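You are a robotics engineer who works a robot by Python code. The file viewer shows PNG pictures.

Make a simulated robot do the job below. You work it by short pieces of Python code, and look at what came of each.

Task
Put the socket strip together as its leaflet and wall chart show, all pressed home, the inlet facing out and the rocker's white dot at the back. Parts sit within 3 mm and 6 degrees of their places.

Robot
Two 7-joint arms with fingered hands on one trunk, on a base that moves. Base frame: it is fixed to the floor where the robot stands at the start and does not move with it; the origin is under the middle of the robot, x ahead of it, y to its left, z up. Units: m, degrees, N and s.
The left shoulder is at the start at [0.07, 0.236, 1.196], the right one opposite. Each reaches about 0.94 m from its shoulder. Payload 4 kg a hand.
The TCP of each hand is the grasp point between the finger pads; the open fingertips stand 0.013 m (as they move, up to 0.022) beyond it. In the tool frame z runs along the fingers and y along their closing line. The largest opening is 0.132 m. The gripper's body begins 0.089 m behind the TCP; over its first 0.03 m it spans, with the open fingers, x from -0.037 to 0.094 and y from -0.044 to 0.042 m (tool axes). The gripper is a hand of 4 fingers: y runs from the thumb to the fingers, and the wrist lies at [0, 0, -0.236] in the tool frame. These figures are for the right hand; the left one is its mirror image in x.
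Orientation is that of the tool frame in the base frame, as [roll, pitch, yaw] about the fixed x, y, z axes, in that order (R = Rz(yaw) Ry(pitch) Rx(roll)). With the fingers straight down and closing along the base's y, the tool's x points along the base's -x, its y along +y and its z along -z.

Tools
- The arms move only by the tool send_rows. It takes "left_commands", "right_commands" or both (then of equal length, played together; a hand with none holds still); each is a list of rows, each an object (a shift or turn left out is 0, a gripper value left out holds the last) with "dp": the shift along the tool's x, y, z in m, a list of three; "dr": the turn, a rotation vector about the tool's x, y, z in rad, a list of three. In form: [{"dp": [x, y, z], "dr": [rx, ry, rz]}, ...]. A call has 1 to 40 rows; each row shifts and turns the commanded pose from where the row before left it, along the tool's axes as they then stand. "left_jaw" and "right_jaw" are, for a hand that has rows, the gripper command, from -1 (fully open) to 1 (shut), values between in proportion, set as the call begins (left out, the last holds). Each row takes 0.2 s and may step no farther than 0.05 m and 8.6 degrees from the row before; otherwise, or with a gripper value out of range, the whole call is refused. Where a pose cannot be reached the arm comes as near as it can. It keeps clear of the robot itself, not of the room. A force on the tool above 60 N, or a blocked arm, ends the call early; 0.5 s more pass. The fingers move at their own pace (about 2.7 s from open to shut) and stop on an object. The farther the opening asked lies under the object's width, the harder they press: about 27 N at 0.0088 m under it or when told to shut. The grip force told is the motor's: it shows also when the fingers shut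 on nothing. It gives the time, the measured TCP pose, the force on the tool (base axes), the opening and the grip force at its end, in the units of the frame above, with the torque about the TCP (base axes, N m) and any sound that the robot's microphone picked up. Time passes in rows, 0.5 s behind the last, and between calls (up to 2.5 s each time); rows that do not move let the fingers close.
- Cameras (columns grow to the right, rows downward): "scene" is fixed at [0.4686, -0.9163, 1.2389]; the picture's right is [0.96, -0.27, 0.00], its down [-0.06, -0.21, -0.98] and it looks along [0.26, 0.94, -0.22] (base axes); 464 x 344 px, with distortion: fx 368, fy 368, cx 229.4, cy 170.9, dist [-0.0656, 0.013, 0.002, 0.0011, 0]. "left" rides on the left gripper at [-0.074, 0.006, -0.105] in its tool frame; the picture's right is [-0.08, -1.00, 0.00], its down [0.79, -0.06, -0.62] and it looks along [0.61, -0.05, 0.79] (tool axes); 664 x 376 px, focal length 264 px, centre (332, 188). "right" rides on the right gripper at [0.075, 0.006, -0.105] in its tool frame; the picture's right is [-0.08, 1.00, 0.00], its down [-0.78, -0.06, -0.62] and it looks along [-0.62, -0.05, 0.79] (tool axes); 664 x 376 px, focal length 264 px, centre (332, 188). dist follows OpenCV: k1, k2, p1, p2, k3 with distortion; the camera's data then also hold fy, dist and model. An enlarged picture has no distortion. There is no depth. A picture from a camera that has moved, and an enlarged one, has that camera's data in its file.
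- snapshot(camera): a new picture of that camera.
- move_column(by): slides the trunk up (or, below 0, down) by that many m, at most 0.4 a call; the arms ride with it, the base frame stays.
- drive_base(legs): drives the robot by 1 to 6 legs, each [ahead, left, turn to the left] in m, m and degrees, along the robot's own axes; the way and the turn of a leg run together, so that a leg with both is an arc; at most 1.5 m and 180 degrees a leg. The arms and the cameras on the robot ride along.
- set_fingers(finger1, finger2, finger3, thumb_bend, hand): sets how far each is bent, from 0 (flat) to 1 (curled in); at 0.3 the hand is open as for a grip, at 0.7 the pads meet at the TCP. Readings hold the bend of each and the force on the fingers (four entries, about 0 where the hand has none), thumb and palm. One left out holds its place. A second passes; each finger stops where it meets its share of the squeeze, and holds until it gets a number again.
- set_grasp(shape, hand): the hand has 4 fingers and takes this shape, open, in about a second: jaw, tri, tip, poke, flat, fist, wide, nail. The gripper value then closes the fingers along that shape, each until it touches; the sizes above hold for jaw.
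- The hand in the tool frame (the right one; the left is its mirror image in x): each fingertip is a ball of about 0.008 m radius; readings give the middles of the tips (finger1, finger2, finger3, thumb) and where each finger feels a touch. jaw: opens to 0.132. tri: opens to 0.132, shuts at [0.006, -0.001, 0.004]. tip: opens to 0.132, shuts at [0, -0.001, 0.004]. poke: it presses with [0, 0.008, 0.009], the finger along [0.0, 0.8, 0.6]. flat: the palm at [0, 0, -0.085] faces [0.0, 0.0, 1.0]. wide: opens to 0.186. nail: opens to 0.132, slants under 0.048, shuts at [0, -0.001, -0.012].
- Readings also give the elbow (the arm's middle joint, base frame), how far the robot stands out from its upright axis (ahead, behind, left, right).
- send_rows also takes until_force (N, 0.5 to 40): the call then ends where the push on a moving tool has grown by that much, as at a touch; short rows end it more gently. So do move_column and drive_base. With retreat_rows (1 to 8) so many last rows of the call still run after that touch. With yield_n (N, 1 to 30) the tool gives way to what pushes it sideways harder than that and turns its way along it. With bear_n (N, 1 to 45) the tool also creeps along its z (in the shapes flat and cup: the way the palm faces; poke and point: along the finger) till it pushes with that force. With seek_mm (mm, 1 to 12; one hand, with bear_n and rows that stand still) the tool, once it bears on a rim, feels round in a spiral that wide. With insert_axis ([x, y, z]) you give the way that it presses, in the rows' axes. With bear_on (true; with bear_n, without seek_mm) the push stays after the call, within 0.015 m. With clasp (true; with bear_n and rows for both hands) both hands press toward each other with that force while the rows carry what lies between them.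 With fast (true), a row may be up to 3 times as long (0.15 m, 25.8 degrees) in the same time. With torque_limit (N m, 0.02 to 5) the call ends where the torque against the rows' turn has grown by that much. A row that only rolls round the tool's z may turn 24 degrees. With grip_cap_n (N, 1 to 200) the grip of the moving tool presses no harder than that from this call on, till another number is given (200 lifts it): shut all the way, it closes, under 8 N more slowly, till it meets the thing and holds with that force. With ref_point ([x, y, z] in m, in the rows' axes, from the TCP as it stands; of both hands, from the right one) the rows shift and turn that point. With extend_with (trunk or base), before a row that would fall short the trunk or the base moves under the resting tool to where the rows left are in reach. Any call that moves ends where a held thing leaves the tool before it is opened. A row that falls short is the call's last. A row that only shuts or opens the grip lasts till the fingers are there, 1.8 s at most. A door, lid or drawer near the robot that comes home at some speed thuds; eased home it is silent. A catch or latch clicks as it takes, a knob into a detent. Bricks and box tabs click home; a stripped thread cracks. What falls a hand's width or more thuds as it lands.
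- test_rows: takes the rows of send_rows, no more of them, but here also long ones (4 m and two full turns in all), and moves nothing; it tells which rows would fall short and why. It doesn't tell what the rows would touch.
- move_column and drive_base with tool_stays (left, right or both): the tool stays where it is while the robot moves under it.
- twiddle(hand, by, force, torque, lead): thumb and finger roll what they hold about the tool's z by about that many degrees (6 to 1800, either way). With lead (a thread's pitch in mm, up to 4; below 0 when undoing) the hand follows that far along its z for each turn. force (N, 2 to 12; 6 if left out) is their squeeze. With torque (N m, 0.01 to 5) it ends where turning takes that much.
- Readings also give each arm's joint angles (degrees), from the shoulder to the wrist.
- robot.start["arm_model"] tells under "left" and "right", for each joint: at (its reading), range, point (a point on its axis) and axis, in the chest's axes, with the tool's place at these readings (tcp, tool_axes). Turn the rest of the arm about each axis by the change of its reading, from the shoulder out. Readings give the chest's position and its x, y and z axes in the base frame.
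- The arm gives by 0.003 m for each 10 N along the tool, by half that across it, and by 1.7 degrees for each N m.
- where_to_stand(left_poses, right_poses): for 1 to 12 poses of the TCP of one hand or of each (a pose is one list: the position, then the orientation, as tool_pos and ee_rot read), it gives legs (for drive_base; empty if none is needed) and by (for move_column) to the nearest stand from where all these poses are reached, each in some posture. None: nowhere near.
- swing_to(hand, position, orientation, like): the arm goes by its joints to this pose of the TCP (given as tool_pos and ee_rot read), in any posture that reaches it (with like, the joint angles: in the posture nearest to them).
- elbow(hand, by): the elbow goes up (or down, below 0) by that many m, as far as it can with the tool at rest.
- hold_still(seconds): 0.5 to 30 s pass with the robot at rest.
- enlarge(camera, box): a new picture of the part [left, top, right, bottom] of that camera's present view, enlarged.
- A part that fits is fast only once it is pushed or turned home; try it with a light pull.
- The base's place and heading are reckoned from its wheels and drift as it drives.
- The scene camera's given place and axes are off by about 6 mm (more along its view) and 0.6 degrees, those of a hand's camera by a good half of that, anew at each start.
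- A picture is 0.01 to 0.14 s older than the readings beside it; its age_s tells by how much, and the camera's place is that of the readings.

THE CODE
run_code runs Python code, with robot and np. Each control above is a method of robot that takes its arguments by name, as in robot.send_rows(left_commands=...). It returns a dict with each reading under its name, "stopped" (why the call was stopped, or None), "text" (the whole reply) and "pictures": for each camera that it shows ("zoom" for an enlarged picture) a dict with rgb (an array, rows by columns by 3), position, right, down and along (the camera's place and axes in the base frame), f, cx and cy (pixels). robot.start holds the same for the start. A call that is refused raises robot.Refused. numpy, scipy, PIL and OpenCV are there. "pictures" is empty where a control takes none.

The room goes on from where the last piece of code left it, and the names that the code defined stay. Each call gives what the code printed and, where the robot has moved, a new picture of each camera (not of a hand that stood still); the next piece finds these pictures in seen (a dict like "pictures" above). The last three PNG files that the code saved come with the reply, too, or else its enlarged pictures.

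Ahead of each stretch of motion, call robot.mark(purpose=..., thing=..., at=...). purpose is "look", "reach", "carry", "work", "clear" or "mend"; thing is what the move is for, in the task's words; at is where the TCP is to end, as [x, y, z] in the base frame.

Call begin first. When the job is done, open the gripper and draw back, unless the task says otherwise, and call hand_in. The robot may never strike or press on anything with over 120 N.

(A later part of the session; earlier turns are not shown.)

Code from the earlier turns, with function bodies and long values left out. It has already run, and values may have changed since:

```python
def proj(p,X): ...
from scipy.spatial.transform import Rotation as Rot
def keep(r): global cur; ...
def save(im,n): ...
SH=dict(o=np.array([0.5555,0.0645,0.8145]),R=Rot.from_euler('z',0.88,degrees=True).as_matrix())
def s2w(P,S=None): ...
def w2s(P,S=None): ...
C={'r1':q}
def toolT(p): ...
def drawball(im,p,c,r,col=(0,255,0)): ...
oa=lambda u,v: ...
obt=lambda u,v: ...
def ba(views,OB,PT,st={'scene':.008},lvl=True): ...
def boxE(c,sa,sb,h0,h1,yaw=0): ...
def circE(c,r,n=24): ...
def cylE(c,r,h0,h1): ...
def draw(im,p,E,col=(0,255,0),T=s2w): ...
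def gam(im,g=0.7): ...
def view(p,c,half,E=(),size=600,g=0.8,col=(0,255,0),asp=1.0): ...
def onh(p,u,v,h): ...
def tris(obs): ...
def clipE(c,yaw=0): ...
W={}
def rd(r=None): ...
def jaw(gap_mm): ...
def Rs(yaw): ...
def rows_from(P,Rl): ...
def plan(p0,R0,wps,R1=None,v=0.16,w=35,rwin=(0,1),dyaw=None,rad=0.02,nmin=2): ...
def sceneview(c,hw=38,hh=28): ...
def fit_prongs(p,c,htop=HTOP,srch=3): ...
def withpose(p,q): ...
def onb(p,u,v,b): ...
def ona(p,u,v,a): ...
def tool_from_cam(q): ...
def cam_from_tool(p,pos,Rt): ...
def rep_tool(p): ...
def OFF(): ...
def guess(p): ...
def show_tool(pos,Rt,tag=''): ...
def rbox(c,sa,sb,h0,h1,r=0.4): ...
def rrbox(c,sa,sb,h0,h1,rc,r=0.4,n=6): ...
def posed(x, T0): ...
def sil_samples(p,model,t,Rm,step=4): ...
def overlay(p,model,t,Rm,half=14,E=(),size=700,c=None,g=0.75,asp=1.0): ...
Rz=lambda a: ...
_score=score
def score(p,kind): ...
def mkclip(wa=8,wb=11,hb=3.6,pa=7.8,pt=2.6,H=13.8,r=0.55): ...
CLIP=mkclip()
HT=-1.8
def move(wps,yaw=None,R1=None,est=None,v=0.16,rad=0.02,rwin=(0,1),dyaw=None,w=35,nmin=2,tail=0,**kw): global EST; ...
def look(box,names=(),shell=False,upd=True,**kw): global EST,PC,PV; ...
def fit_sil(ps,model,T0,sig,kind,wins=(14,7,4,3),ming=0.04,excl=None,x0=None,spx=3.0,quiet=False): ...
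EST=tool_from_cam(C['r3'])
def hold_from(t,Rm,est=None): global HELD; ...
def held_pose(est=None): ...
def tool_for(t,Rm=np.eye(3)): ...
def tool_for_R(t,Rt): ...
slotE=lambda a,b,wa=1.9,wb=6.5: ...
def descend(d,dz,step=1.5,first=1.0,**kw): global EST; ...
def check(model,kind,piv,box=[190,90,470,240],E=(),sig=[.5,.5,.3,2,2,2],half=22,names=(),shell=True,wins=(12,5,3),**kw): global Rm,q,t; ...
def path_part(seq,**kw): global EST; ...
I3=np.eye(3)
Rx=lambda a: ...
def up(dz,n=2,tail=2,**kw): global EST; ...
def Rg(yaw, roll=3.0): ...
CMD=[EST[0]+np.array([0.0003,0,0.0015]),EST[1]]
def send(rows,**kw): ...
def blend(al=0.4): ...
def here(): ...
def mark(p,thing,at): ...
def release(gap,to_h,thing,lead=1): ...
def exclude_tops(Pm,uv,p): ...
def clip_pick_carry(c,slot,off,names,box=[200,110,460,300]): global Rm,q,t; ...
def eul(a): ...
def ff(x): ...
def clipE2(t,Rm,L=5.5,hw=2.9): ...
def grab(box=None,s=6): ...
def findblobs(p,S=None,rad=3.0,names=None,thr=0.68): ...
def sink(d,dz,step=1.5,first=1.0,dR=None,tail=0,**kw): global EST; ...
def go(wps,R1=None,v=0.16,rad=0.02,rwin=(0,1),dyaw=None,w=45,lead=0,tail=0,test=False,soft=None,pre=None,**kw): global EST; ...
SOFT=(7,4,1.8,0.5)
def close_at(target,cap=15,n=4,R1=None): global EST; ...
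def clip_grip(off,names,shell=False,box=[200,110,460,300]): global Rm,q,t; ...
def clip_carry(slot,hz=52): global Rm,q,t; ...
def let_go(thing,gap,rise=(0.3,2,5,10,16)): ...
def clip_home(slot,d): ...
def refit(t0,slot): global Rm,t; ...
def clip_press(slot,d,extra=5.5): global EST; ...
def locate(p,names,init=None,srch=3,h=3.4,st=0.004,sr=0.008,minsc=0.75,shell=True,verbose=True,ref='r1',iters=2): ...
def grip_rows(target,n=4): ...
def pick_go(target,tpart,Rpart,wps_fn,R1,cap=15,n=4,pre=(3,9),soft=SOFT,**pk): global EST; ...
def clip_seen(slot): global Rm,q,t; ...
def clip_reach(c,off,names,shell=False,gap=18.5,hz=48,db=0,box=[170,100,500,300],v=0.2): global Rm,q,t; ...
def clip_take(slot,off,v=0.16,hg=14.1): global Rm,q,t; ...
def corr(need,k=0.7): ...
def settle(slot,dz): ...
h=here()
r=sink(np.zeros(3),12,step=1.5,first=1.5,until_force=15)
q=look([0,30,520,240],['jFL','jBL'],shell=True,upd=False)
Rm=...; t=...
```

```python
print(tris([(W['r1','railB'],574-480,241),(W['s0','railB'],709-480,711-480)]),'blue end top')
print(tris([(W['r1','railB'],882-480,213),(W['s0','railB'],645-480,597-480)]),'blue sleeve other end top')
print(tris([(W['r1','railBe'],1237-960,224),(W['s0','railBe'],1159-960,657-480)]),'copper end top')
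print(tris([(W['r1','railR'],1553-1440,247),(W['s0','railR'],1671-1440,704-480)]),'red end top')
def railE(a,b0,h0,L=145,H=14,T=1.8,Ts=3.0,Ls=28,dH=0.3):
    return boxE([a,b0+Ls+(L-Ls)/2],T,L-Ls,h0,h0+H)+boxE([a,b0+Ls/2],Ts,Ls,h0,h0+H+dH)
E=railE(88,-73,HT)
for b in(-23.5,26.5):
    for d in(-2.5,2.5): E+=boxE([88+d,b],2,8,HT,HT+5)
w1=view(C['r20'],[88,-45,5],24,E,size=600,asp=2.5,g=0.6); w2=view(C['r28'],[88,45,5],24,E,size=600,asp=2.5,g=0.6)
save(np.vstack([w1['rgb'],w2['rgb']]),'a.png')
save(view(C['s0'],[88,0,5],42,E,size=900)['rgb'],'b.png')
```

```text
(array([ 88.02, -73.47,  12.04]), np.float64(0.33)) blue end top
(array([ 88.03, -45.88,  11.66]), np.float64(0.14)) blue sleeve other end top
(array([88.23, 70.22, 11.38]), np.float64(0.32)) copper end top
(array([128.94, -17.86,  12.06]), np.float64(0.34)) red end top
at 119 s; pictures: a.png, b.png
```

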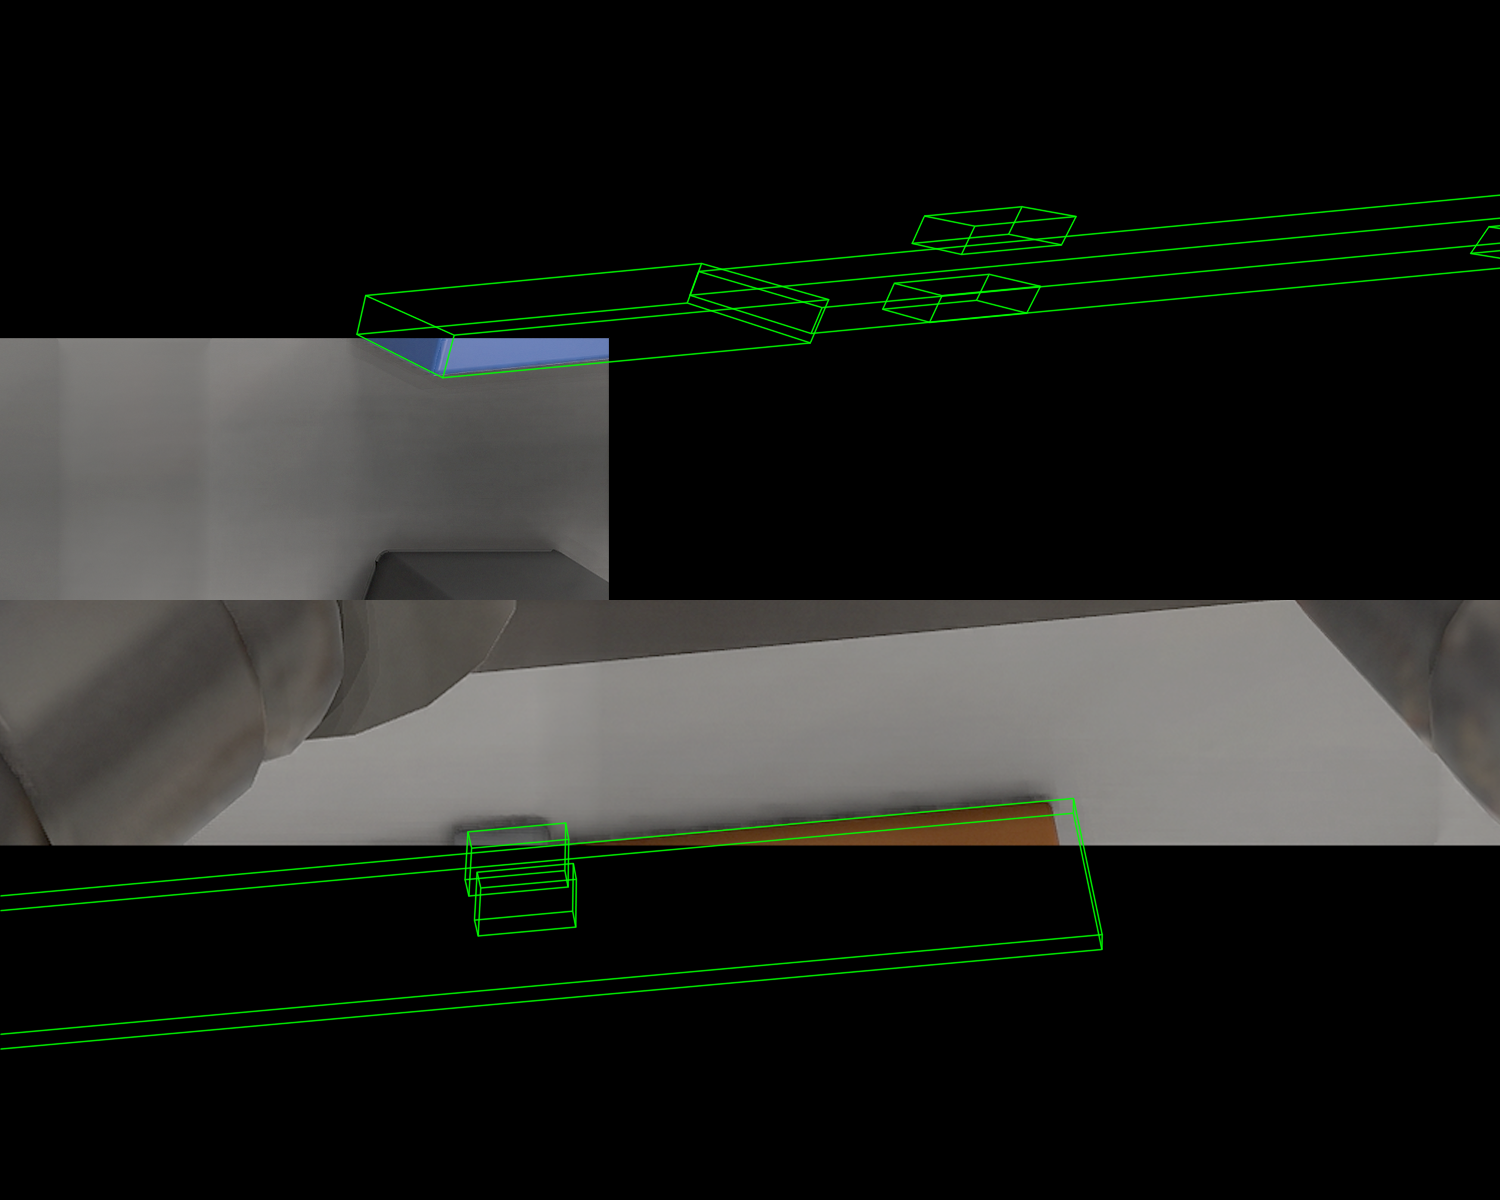

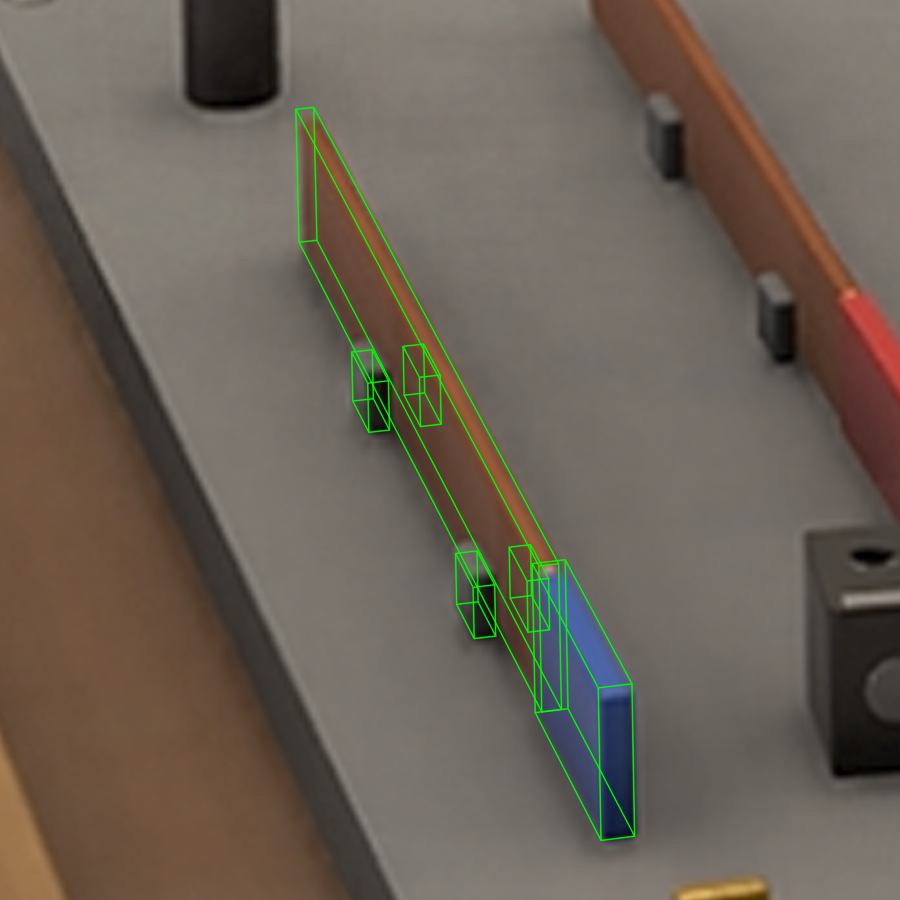

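```python
def tcp_for(pt,Rt,z=4.3): return np.array(pt,float)-(SH['R'].T@Rt)@np.array([0,0,z])
def mkrail(): return [rbox([0,14],1.9,116,0,13.5,0.4),rbox([0,-58],2.9,28,0,13.8,0.5)]
RAIL=mkrail()
for k,b in(('t0',0),):pass
Rr=Rg(270,5.5); g=tcp_for([88,-24,10.2],Rr); print(g)
CMD[0]=EST[0]+[0,0,-0.0005]; h=here()
mark('clear','brass contact clip',[h[0],h[1],45])
mark('reach','blue-tipped copper rail',g)
r=go([(h[0],h[1],52),(g[0],g[1],52),g],Rr,rwin=(0.15,0.75),soft=SOFT,right_jaw=jaw(13),w=50)
print(r['right_joint angles'],r['right_bend'])
q=look([60,0,560,300],['Ia','Ib','F1a','F1b','F2a','F2b','jBL','tFL'],shell=True); blend(0.5)
w=view(q,[88,-30,6],40,railE(88,-73.7,HT,144,13.5),size=900,asp=1.6,g=0.7); save(w['rgb'],'a.png')
```

```text
[ 88.4121 -24.      14.4802]
t 126.0 | F [0.5, -0.1, 0.5] T [-0.05, 0.0, 0.03] gap 0.0139 grip 0.0 ff [0.0, 0.1, 0.0, 0.0, 0.8, 0.0] | heard [] | stop None
rep tool(shell) [ 87.41 -25.41  14.37] tilt a,b / yaw [ -6.    -0.3  -90.18]
[106.1, 26.9, -124.7, 101.0, -63.0, 14.4, -19.2] [0.0, 0.66, 0.02, 0.66]
loc ['F2a', 'F2b', 'jBL'] dx [-0.32  0.29  0.05] [-0.03  0.04  0.06] res px [0.1 0.  0. ]
r37 tool(shell) [ 87.6  -24.94  13.55] tilt a,b / yaw [ -6.    -0.49 -90.16]
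   off [-3.67 -0.29  1.52]
   actual-cmd [-0.82 -0.94 -0.93] [-0.5   0.49 -0.16]
at 126 s; pictures: scene, right, a.png
```

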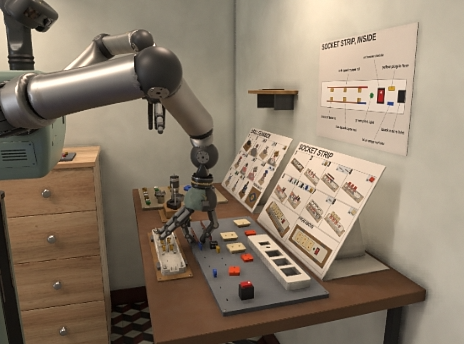

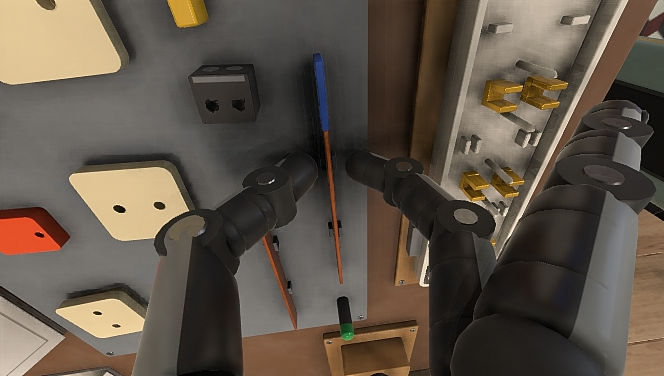

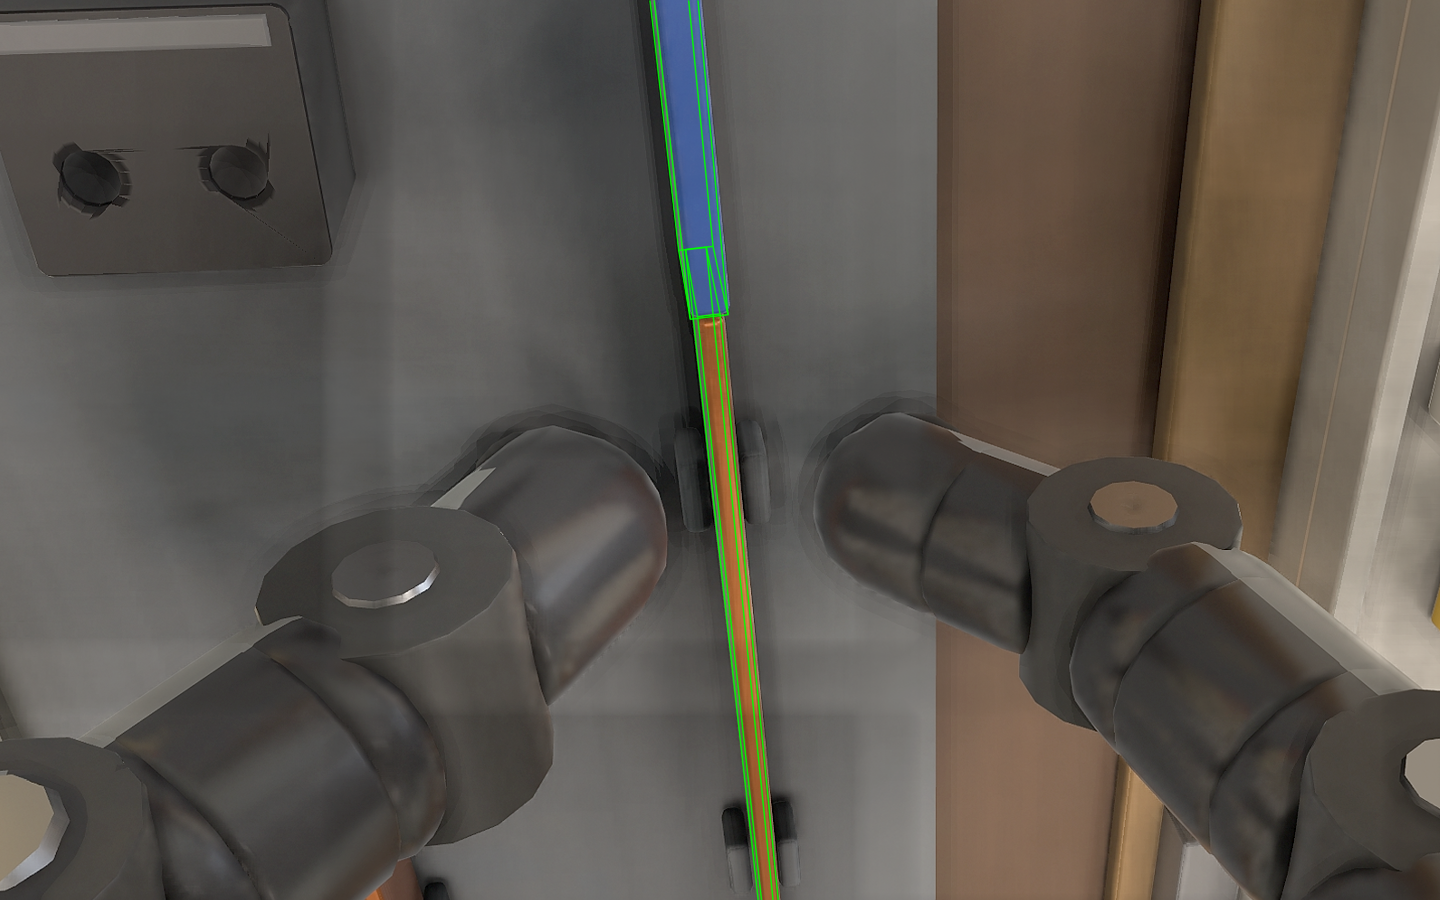

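```python
s=sceneview([50,-24,15],45,28); w=view(s,[45,-24,15],40,size=700,asp=2.4,g=0.6); pos,Rt=EST
for j,rr in((0,.0081),(1,0.0081),(2,.0081),(3,0.0097)): drawball(w['rgb'],w,pos+Rt@np.array(cur['right_fingertips'][j]),rr); print(w2s(pos+Rt@np.array(cur['right_fingertips'][j])).round(1))
save(w['rgb'],'a.png')
def score(p,kind):
    if kind=='gold': return np.clip(_score(p,'gold'),0,0.45)
    if kind=='rail': return np.clip(_score(p,'sat'),0,0.8)
    return _score(p,kind)
RAIL=[rbox([0,14],1.9,116,0,13.5,0.4),rbox([0,-58],2.9,28,0,13.8,0.5)]
t,Rm=fit_sil([q],RAIL,(np.array([88,-1.7,HT]),I3,np.array([0,-22,6.])),[1,1,.1,.01,1,1],'rail',wins=(10,5,3))
save(overlay(q,RAIL,t,Rm,60,size=1100,c=[88,-20,6],asp=0.6)['rgb'],'b.png')
```

```text
[-13.3 -47.6  36.5]
[ 72.3 -25.2  10.2]
[-11.2  -1.8  34.7]
[103.8 -24.8   9.4]
 fit n 680 med res 0.34 x [-0.28 -0.12  0.01  0.   -0.24 -0.06 -1.11] -> t [87.77 -1.82 -1.79] rot [ 0.   -0.24 -0.06]
at 126 s; pictures: a.png, b.png
```

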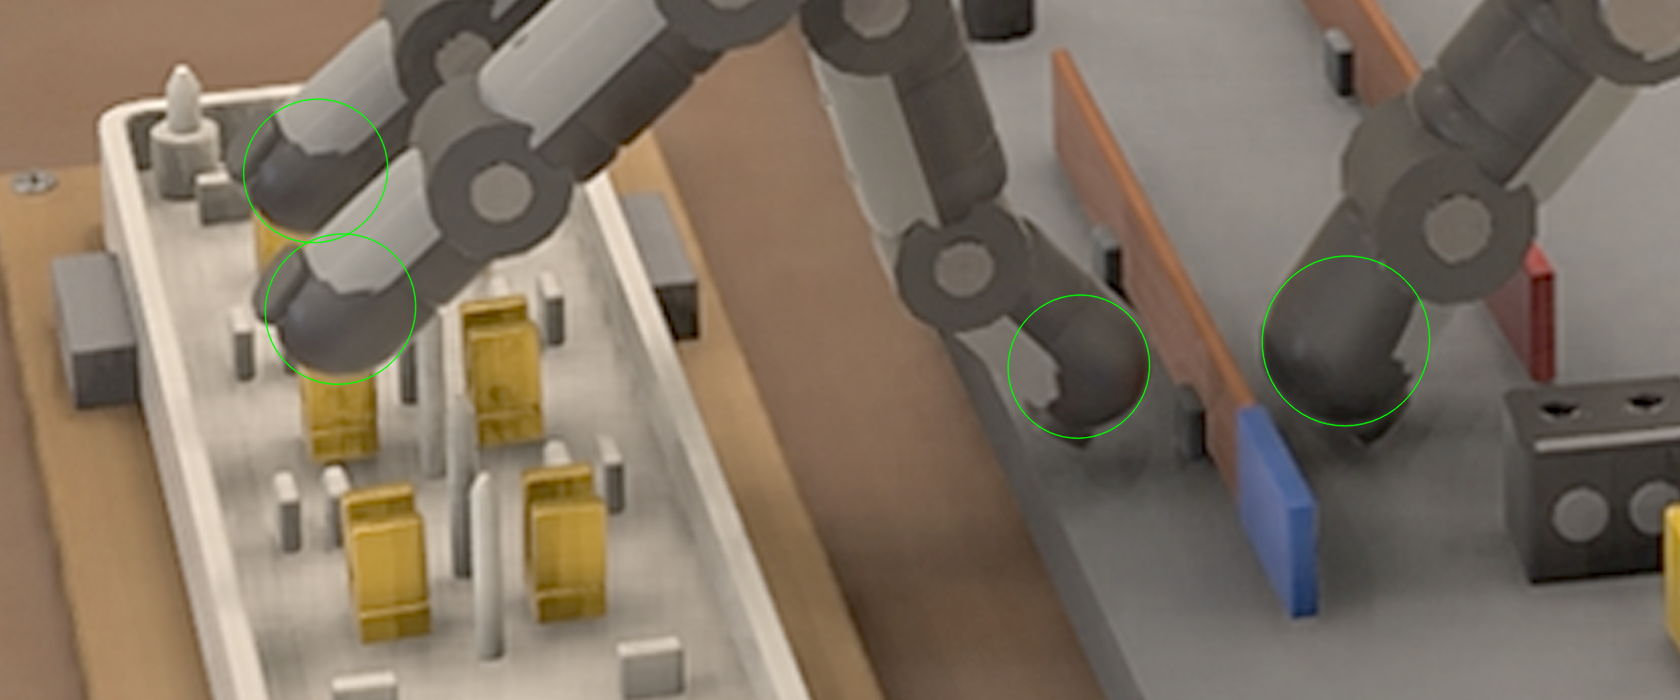

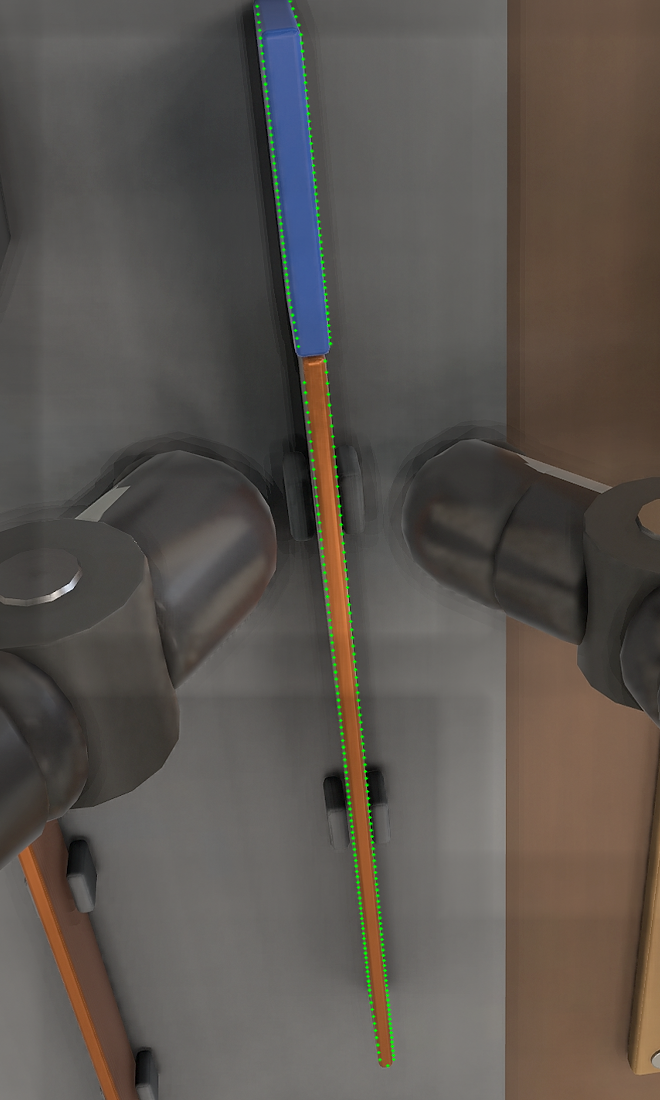

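```python
Rr=Rg(270,5.5); mark('carry','blue-tipped copper rail',[-15,-25,19])
def wp(h,R1):
    goal=tool_for_R([-15.9,-2,17.5],R1); return [(h[0],h[1],54),(goal[0],goal[1],54),goal]
Rk=CMD[1]
r=pick_go([88.3,-24.6,14.0],t,Rm,wp,Rk,cap=12)
q=look([130,0,480,330],['jBL','jBR','jFL'],shell=True); blend(0.5)
t0,R0_=held_pose(); t,Rm=fit_sil([q],RAIL,(t0,R0_,np.array([0,-22,11.])),[1,1,.3,1,3,1],'rail',wins=(20,10,5,3))
GE=[]
for b in(25,-25):
    for a in(12.7,18.3,-12.7,-18.3): GE+=boxE([a,b],2.2,7.6,6,6)
save(overlay(q,RAIL,t,Rm,65,size=1200,c=[-15,-20,20],asp=0.6,E=GE)['rgb'],'a.png')
s=sceneview([-15,-20,20],38,35); save(overlay(s,RAIL,t,Rm,50,size=900,c=[-15,-20,18],g=0.7)['rgb'],'b.png')
```

```text
held in tool [-22.91  -1.04  15.57] [  0.48  -6.23 -89.91]
t 130.5 | F [0.1, -1.0, -0.5] T [-0.01, -0.04, -0.04] gap 0.0001 grip 12.1 ff [0.1, 9.5, 0.0, 0.0, 9.4, 0.0] | heard [] | stop None
rep tool(shell) [-16.6  -25.31  32.57] tilt a,b / yaw [ -6.1   -0.3  -90.18]
  touch [None, [0.0003, -0.0003, 0.0048], None, [-0.0007, -0.0018, 0.0028]] [0.24, 0.72, 0.26, 0.7]
loc ['pB', 'pF', 'jFL'] dx [ 0.25  0.12 -0.39] [ 0.05  0.01 -0.05] res px [0.1 0.1 0. ]
r38 tool(shell) [-17.33 -24.52  32.48] tilt a,b / yaw [ -6.08  -0.31 -90.1 ]
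   off [-4.1  -0.51  2.03]
   actual-cmd [-1.93  0.33 -0.72] [-0.07  0.33 -0.02]
 fit n 604 med res 0.28 x [ 1.04  0.11  0.02 -0.24 -1.5  -0.15 -2.69] -> t [-16.52  -1.63  16.68] rot [-0.06 -1.66 -0.15]
at 130 s; pictures: scene, right, a.png, b.png
```

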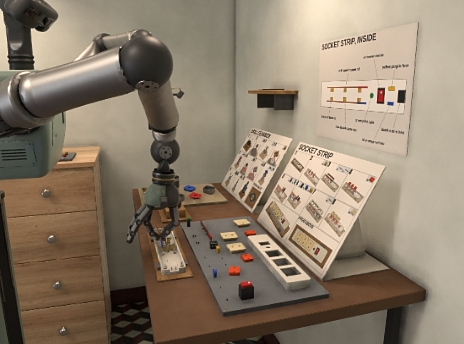

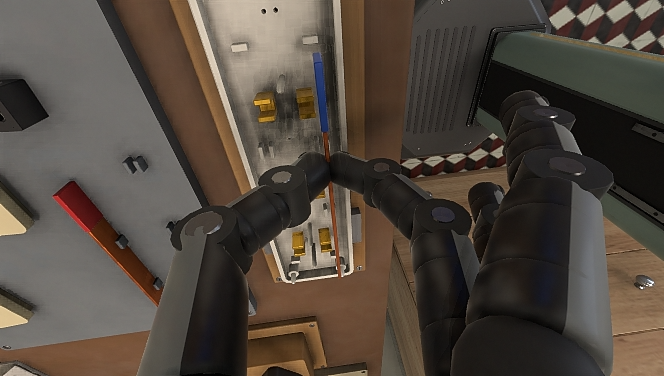

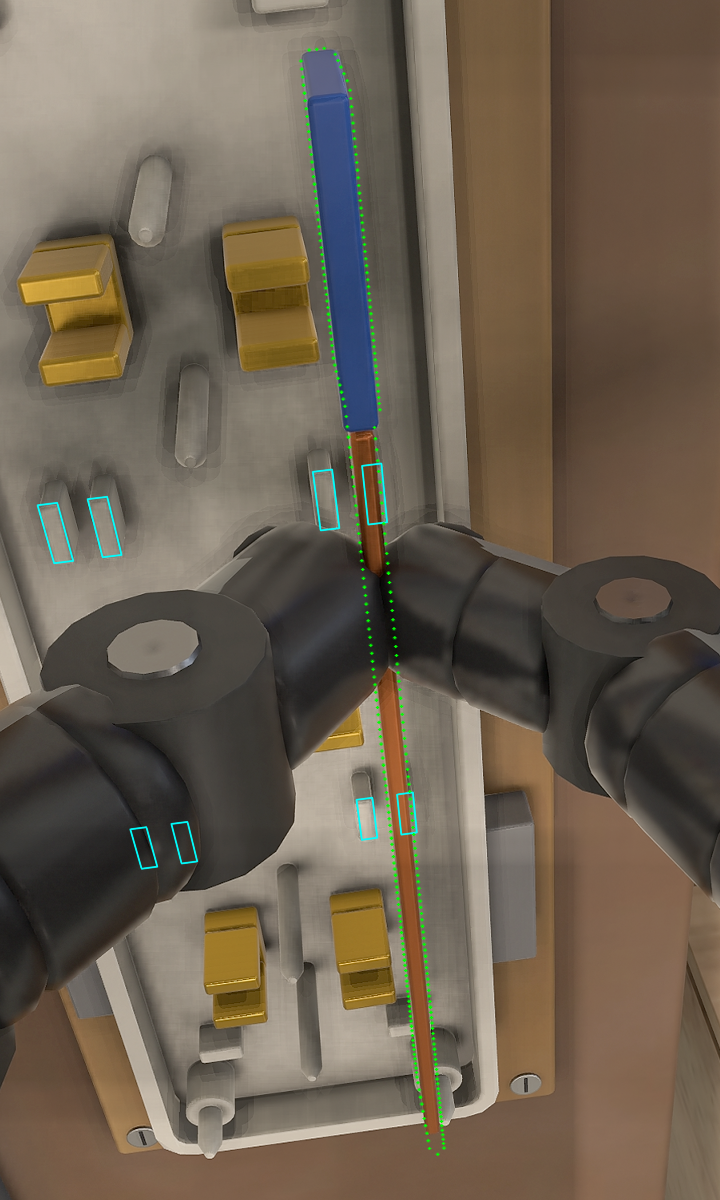

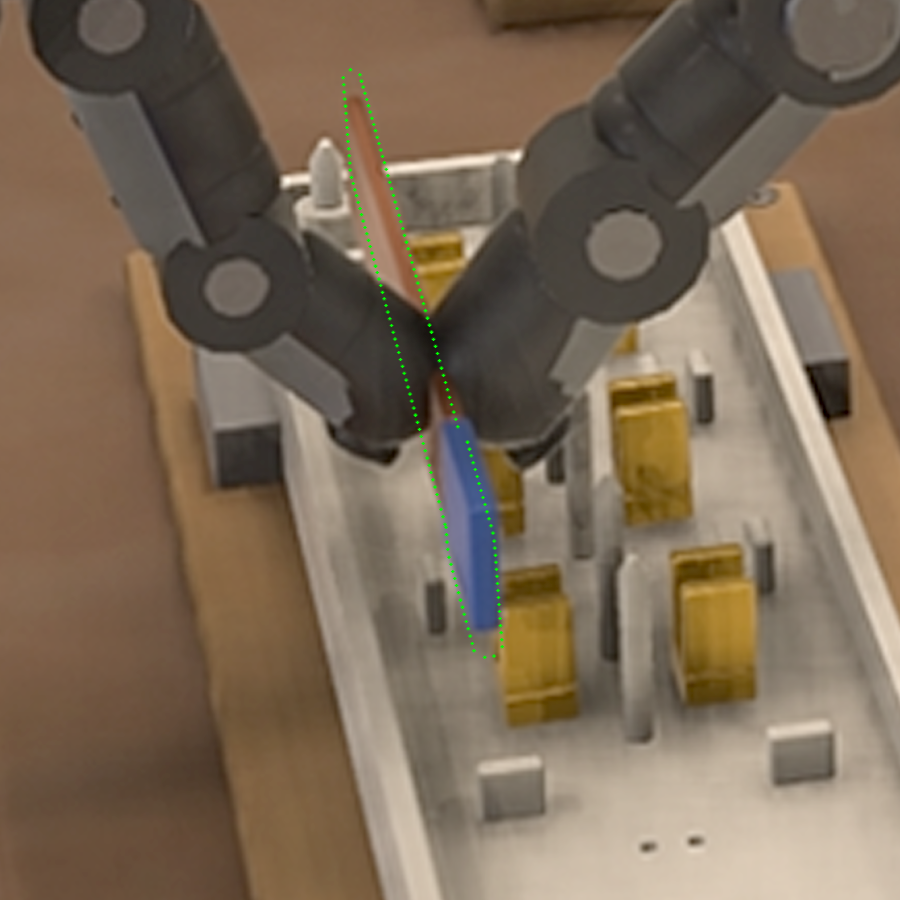

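```python
def fingers_excl(Pm,uv,p,rad=0.0):
    # drop samples that fall behind the pinch tips
    pos,Rt=EST; out=np.zeros(len(uv),bool)
    for j,rr in((1,0.0105),(3,0.012)):
        c=pos+Rt@np.array(cur['right_fingertips'][j]); u=proj(p,c)[0]; out|=np.linalg.norm(uv-u,axis=1)<rr*p['f']/((c-p['position'])@p['along'])
    return out
T0=(t+[0,0,0],Rx(-2.7)@Rm,np.array([0,0,6.]))
t,Rm=fit_sil([q,s],RAIL,T0,[1,1,1,1.5,3,1],'rail',wins=(14,8,5,3),excl=fingers_excl)
def rail_pts(t,Rm): 
    for nm,P in(('sleeve end bottom',(0,-72,0)),('g-',(0,-23,0)),('g+',(0,27,0)),('far end bottom',(0,72,0))): print('  ',nm,(Rm@np.array(P,float)+t).round(2))
rail_pts(t,Rm); hold_from(t,Rm)
a1=overlay(q,RAIL,t,Rm,65,size=1200,c=[-15,-20,20],asp=0.5,E=GE)['rgb']; a2=overlay(s,RAIL,t,Rm,40,size=1200,c=[-15,-20,20],g=0.7,asp=0.5)['rgb']; save(np.hstack([a1,a2]),'a.png')
```

```text
fit n 623 med res 0.41 x [-0.02 -0.7   0.44 -0.22  2.14 -0.   -0.22] -> t [-16.76  -2.35  17.12] rot [-2.99  0.48 -0.08]
   sleeve end bottom [-16.83 -74.25  20.87]
   g- [-16.78 -25.32  18.32]
   g+ [-16.74  24.61  15.72]
   far end bottom [-16.7   69.55  13.37]
held in tool [-22.25  -2.14  15.09] [ -2.68  -5.6  -89.98]
at 130 s; pictures: a.png
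```

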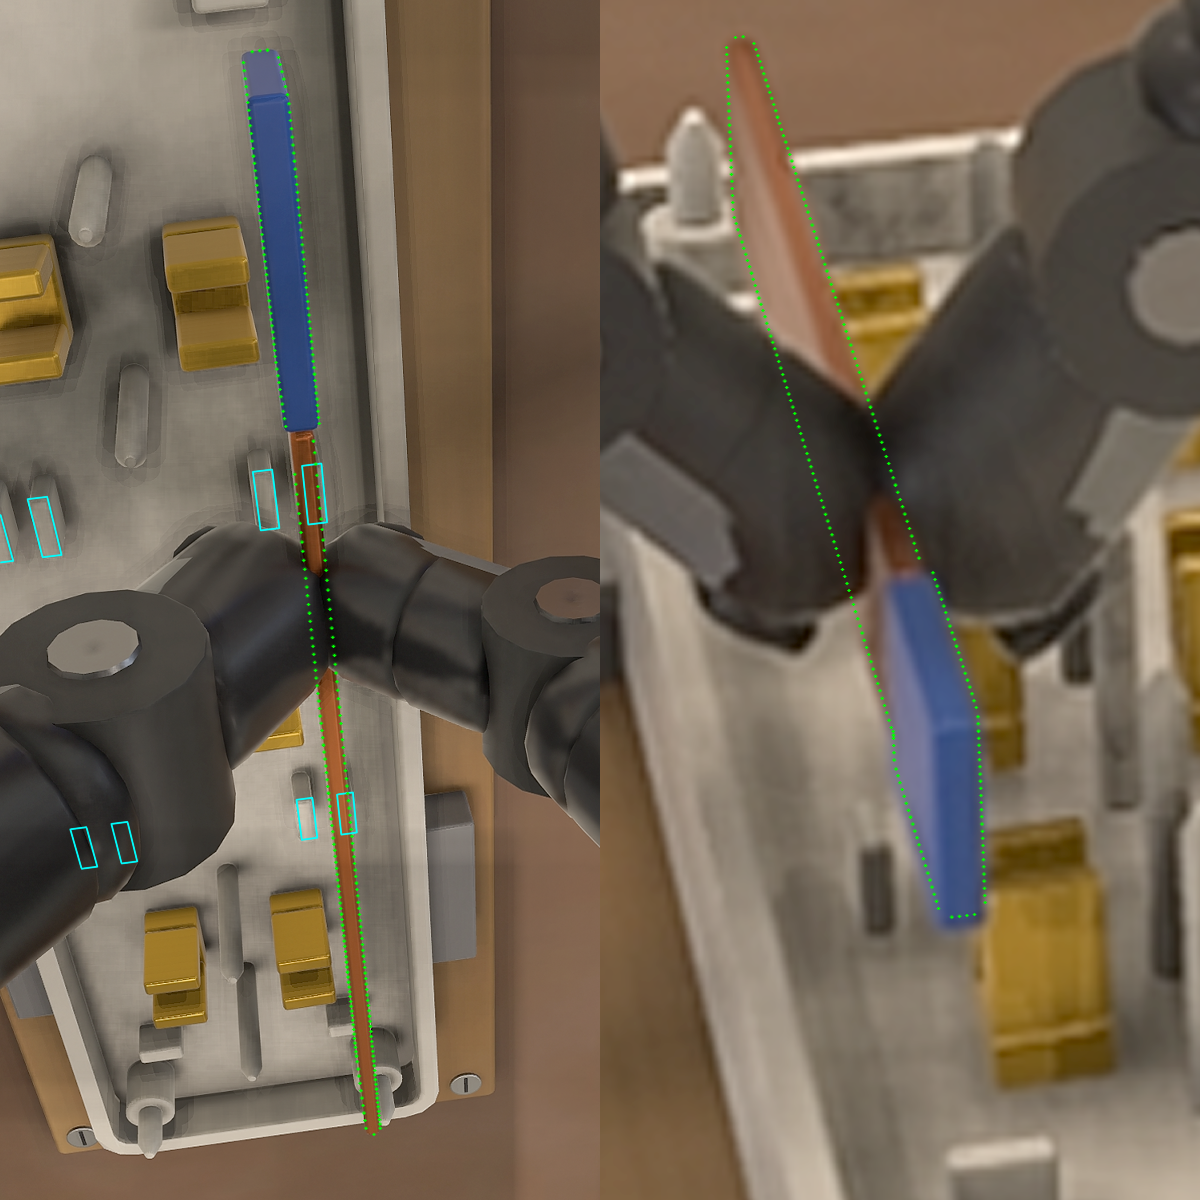

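```python
E=boxE([-15.5,72],7,2.4,0,5)+boxE([-15.5,-76],7,2.4,0,5)
for b in(25,-25):
    for a in(-12.7,-18.3): E+=boxE([a,b],2.2,7.6,0,6)
ims=[view(C['r13'],[-15.5,-76,3],8,E,size=450)['rgb'],view(C['r32'],[-15.5,72,3],8,E,size=450)['rgb'],view(C['r32'],[-15.5,25,3],8,E,size=450)['rgb'],view(q,[-12,-76,3],12,E,size=450)['rgb']]
save(np.hstack(ims),'c.png')
def place_rows(tgt,Rtgt,n,k=0.7,first=None):
    """rows that bring the held part from its measured pose to tgt (straight line, eased)"""
    p1,R1=tool_for(np.array(tgt,float),Rtgt); dp=s2w(p1)-EST[0]; dR=R1@EST[1].T
    dp=dp-k*(CMD[0]-EST[0]); rv=Rot.from_matrix(dR).as_rotvec()
    u=np.linspace(0,1,n+1); e=np.sin(u*np.pi/2); el=e if first is None else np.clip(u*n/first,0,1)
    P=[CMD[0]+dp*np.array([a,a,b]) for a,b in zip(el,e)]; Rl=[Rot.from_rotvec(rv*a).as_matrix()@CMD[1] for a in el]
    return rows_from(P,Rl)
def place(tgt,Rtgt=I3,n=5,first=None,tail=0,**kw):
    global EST
    r=send(place_rows(tgt,Rtgt,n,first=first)+[{}]*tail,**kw); EST=(rd()[0]+OFF(),rd()[1]); return r
def rail_check(a0,names=['jBL','jBR','jFL'],box=[130,0,480,330],sig=[.7,.7,.7,1.5,2,.7],wins=(12,6,4,3)):
    global q,s,t,Rm
    q=look(box,names,shell=True); blend(0.4); s=sceneview([a0,-10,15],30,35)
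    t0,R0_=held_pose(); t,Rm=fit_sil([q,s],RAIL,(t0,R0_,np.array([0,-22,11.])),sig,'rail',wins=wins,excl=fingers_excl); rail_pts(t,Rm); hold_from(t,Rm)
    a1=overlay(q,RAIL,t,Rm,65,size=1100,c=[a0,-20,12],asp=0.5,E=GE)['rgb']; a2=overlay(s,RAIL,t,Rm,40,size=1100,c=[a0,-15,12],g=0.7,asp=0.6)['rgb']; save(np.hstack([a1,a2]),'a.png')
r=place([-15.75,-2,8.0],I3,n=7,first=3)
rail_check(-15.5)
```

```text
t 132.2 | F [0.6, -0.2, -0.8] T [-0.03, 0.02, -0.06] gap 0.0001 grip 11.9 ff [0.0, 9.5, 0.0, 0.0, 9.6, 0.0] | heard [] | stop None
loc ['pB', 'pF', 'jFL'] dx [-0.06 -0.09 -0.22] [ 0.02 -0.09  0.07] res px [0.3 0.3 0.1]
r39 tool(shell) [-16.27 -25.88  21.31] tilt a,b / yaw [ -5.29   2.62 -90.09]
   off [-4.07 -0.64  1.77]
   actual-cmd [-0.14 -0.89 -0.97] [-0.08 -0.15 -0.08]
 fit n 610 med res 0.38 x [-0.   -0.07  0.22 -0.18 -0.02 -0.01 -0.36] -> t [-15.48  -3.06   7.28] rot [-0.23 -0.33 -0.09]
   sleeve end bottom [-15.6  -75.06   7.57]
   g- [-15.52 -26.06   7.37]
   g+ [-15.44  23.94   7.17]
   far end bottom [-15.37  68.94   6.99]
held in tool [-22.16  -2.13  14.93] [ -2.86  -5.62 -89.98]
at 132 s; pictures: scene, right, c.png, a.png
```

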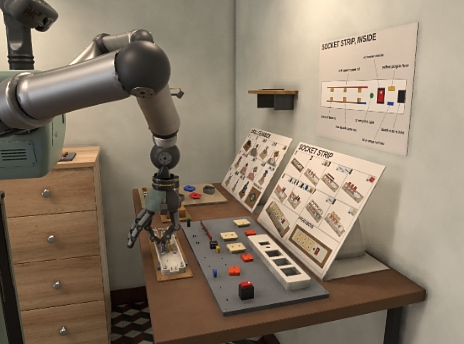

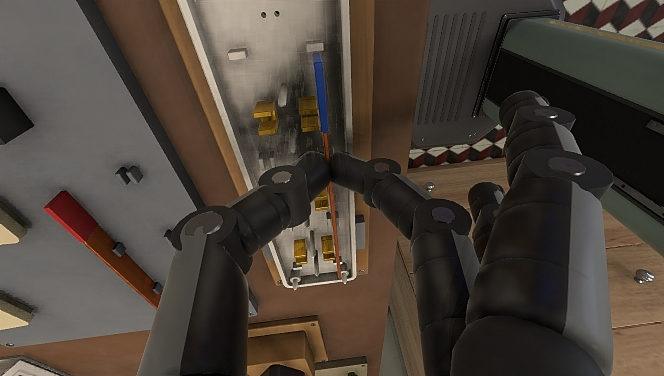

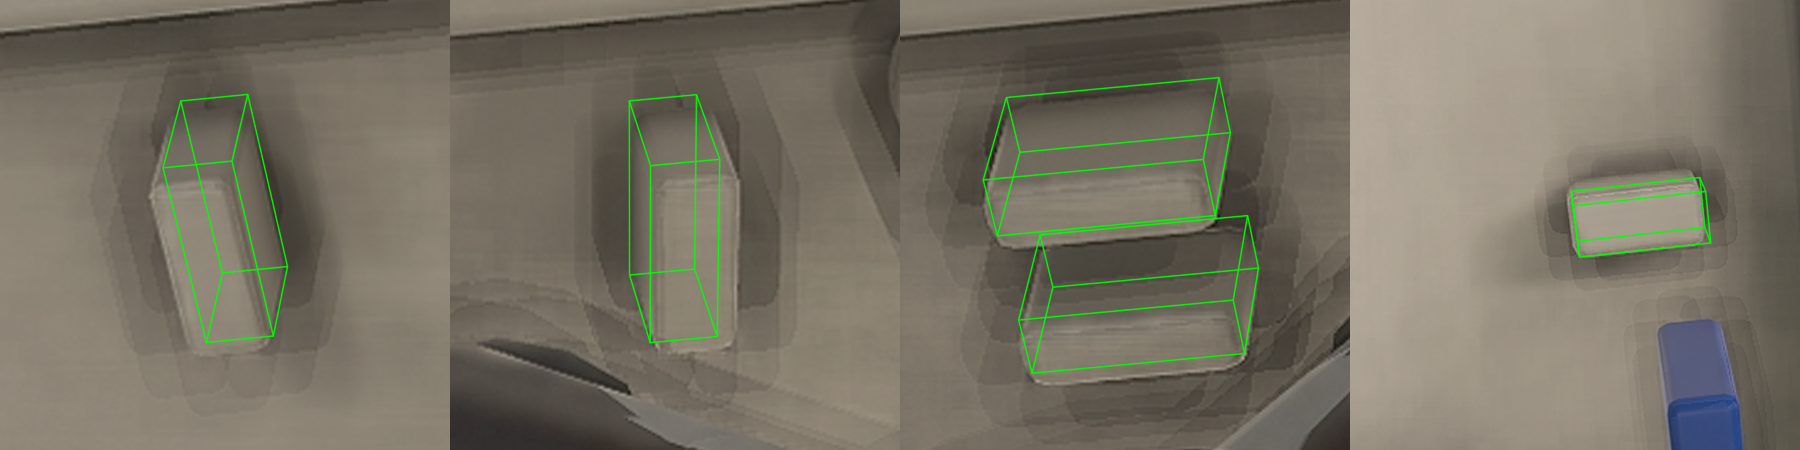

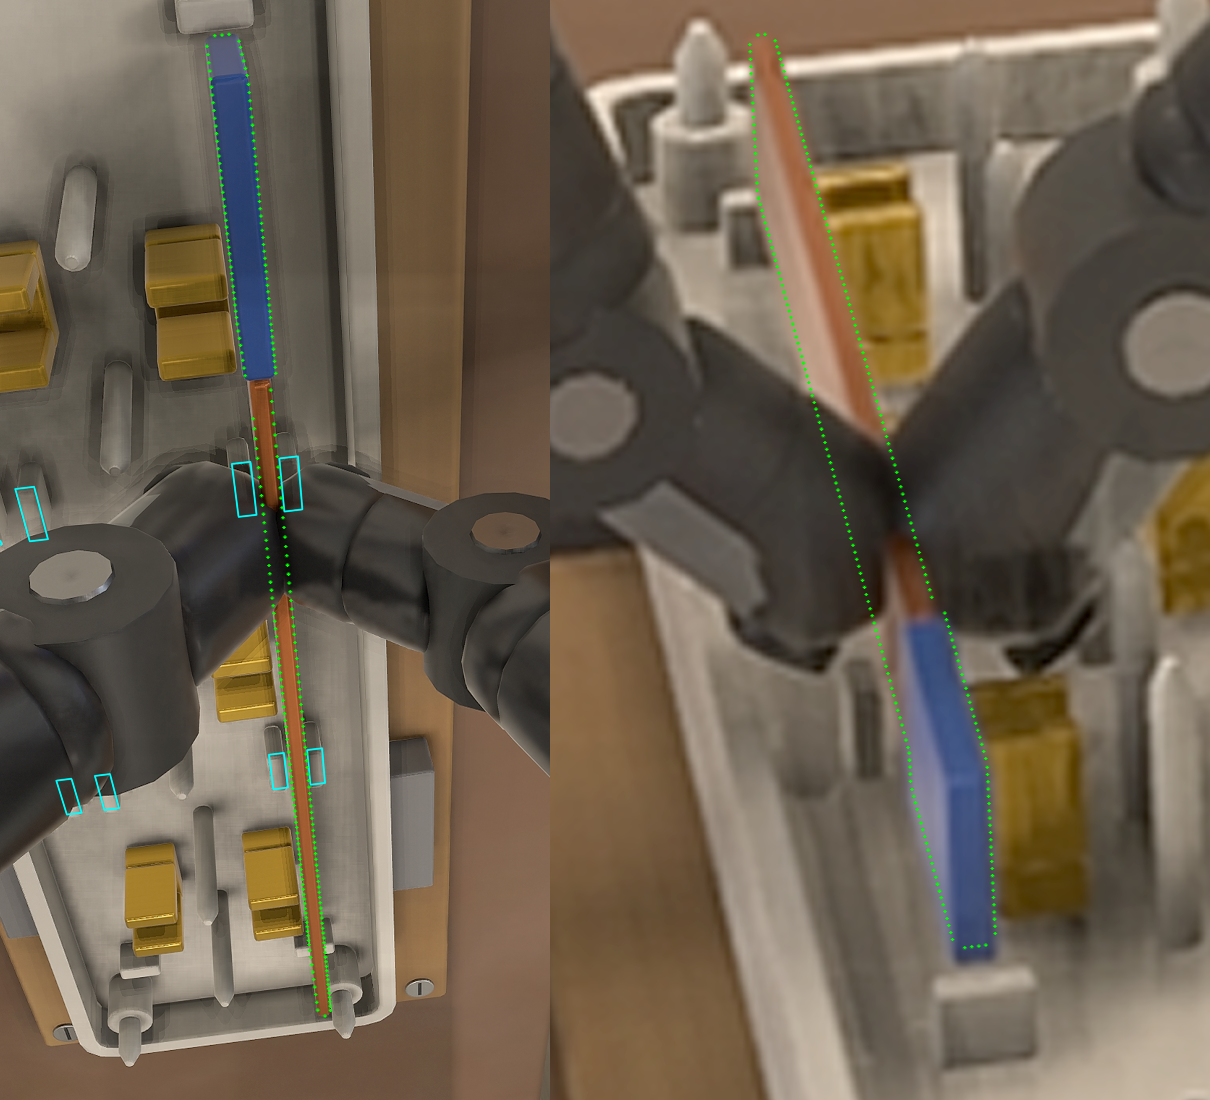

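```python
mark('work','blue-tipped copper rail',here()+[0,1,-6])
d=corr([0.0,1.06,0]); h=here(); zs=[0.0,0.3,1.2,2.6,4,5.5,7,8.5,10,11]
P=[CMD[0]]+[s2w(h+d-[0,0,z]) for z in zs]
r=send(rows_from(P,[CMD[1]]*len(P)),until_force=11); EST=(rd()[0]+OFF(),rd()[1]); print(r.get('right_touch'))
_blend=blend
blend=lambda al=0:_blend(0)
rail_check(-15.5,sig=[.7,.7,1.5,1.5,3,.7],wins=(20,12,6,4,3)); blend=_blend
```

```text
t 134.8 | F [-0.4, -0.4, 0.9] T [-0.02, 0.02, 0.02] gap 0.0001 grip 11.8 ff [0.0, 11.4, 0.1, 0.1, 9.7, 0.0] | heard [] | stop stopped in row 10 (right hand): the force on the tool changed by as much as was asked; the commanded pose now lies on the row's line, as far along as the tool got
[None, [0.0006, 0.001, 0.0054], None, [0.0001, -0.002, 0.0028]]
loc ['pB', 'pF', 'jFL'] dx [-0.43  0.2   0.1 ] [ 0.04  0.01 -0.  ] res px [0.3 0.3 0. ]
r40 tool(shell) [-15.98 -25.59  17.22] tilt a,b / yaw [ -5.25   2.65 -90.06]
   off [-3.54 -0.26  1.81]
   actual-cmd [ 0.12 -0.01  0.07] [ 0.05 -0.05 -0.08]
 fit n 597 med res 0.34 x [-0.28  0.    0.7  -0.74 -0.07 -0.   -0.91] -> t [-15.47  -2.91   3.62] rot [-0.94 -0.44 -0.06]
   sleeve end bottom [-15.55 -74.9    4.81]
   g- [-15.49 -25.9    4.  ]
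   g+ [-15.43  24.09   3.18]
   far end bottom [-15.38  69.08   2.43]
held in tool [-22.03  -1.83  14.53] [ -3.6   -5.69 -89.98]
at 135 s; pictures: scene, right, a.png
```

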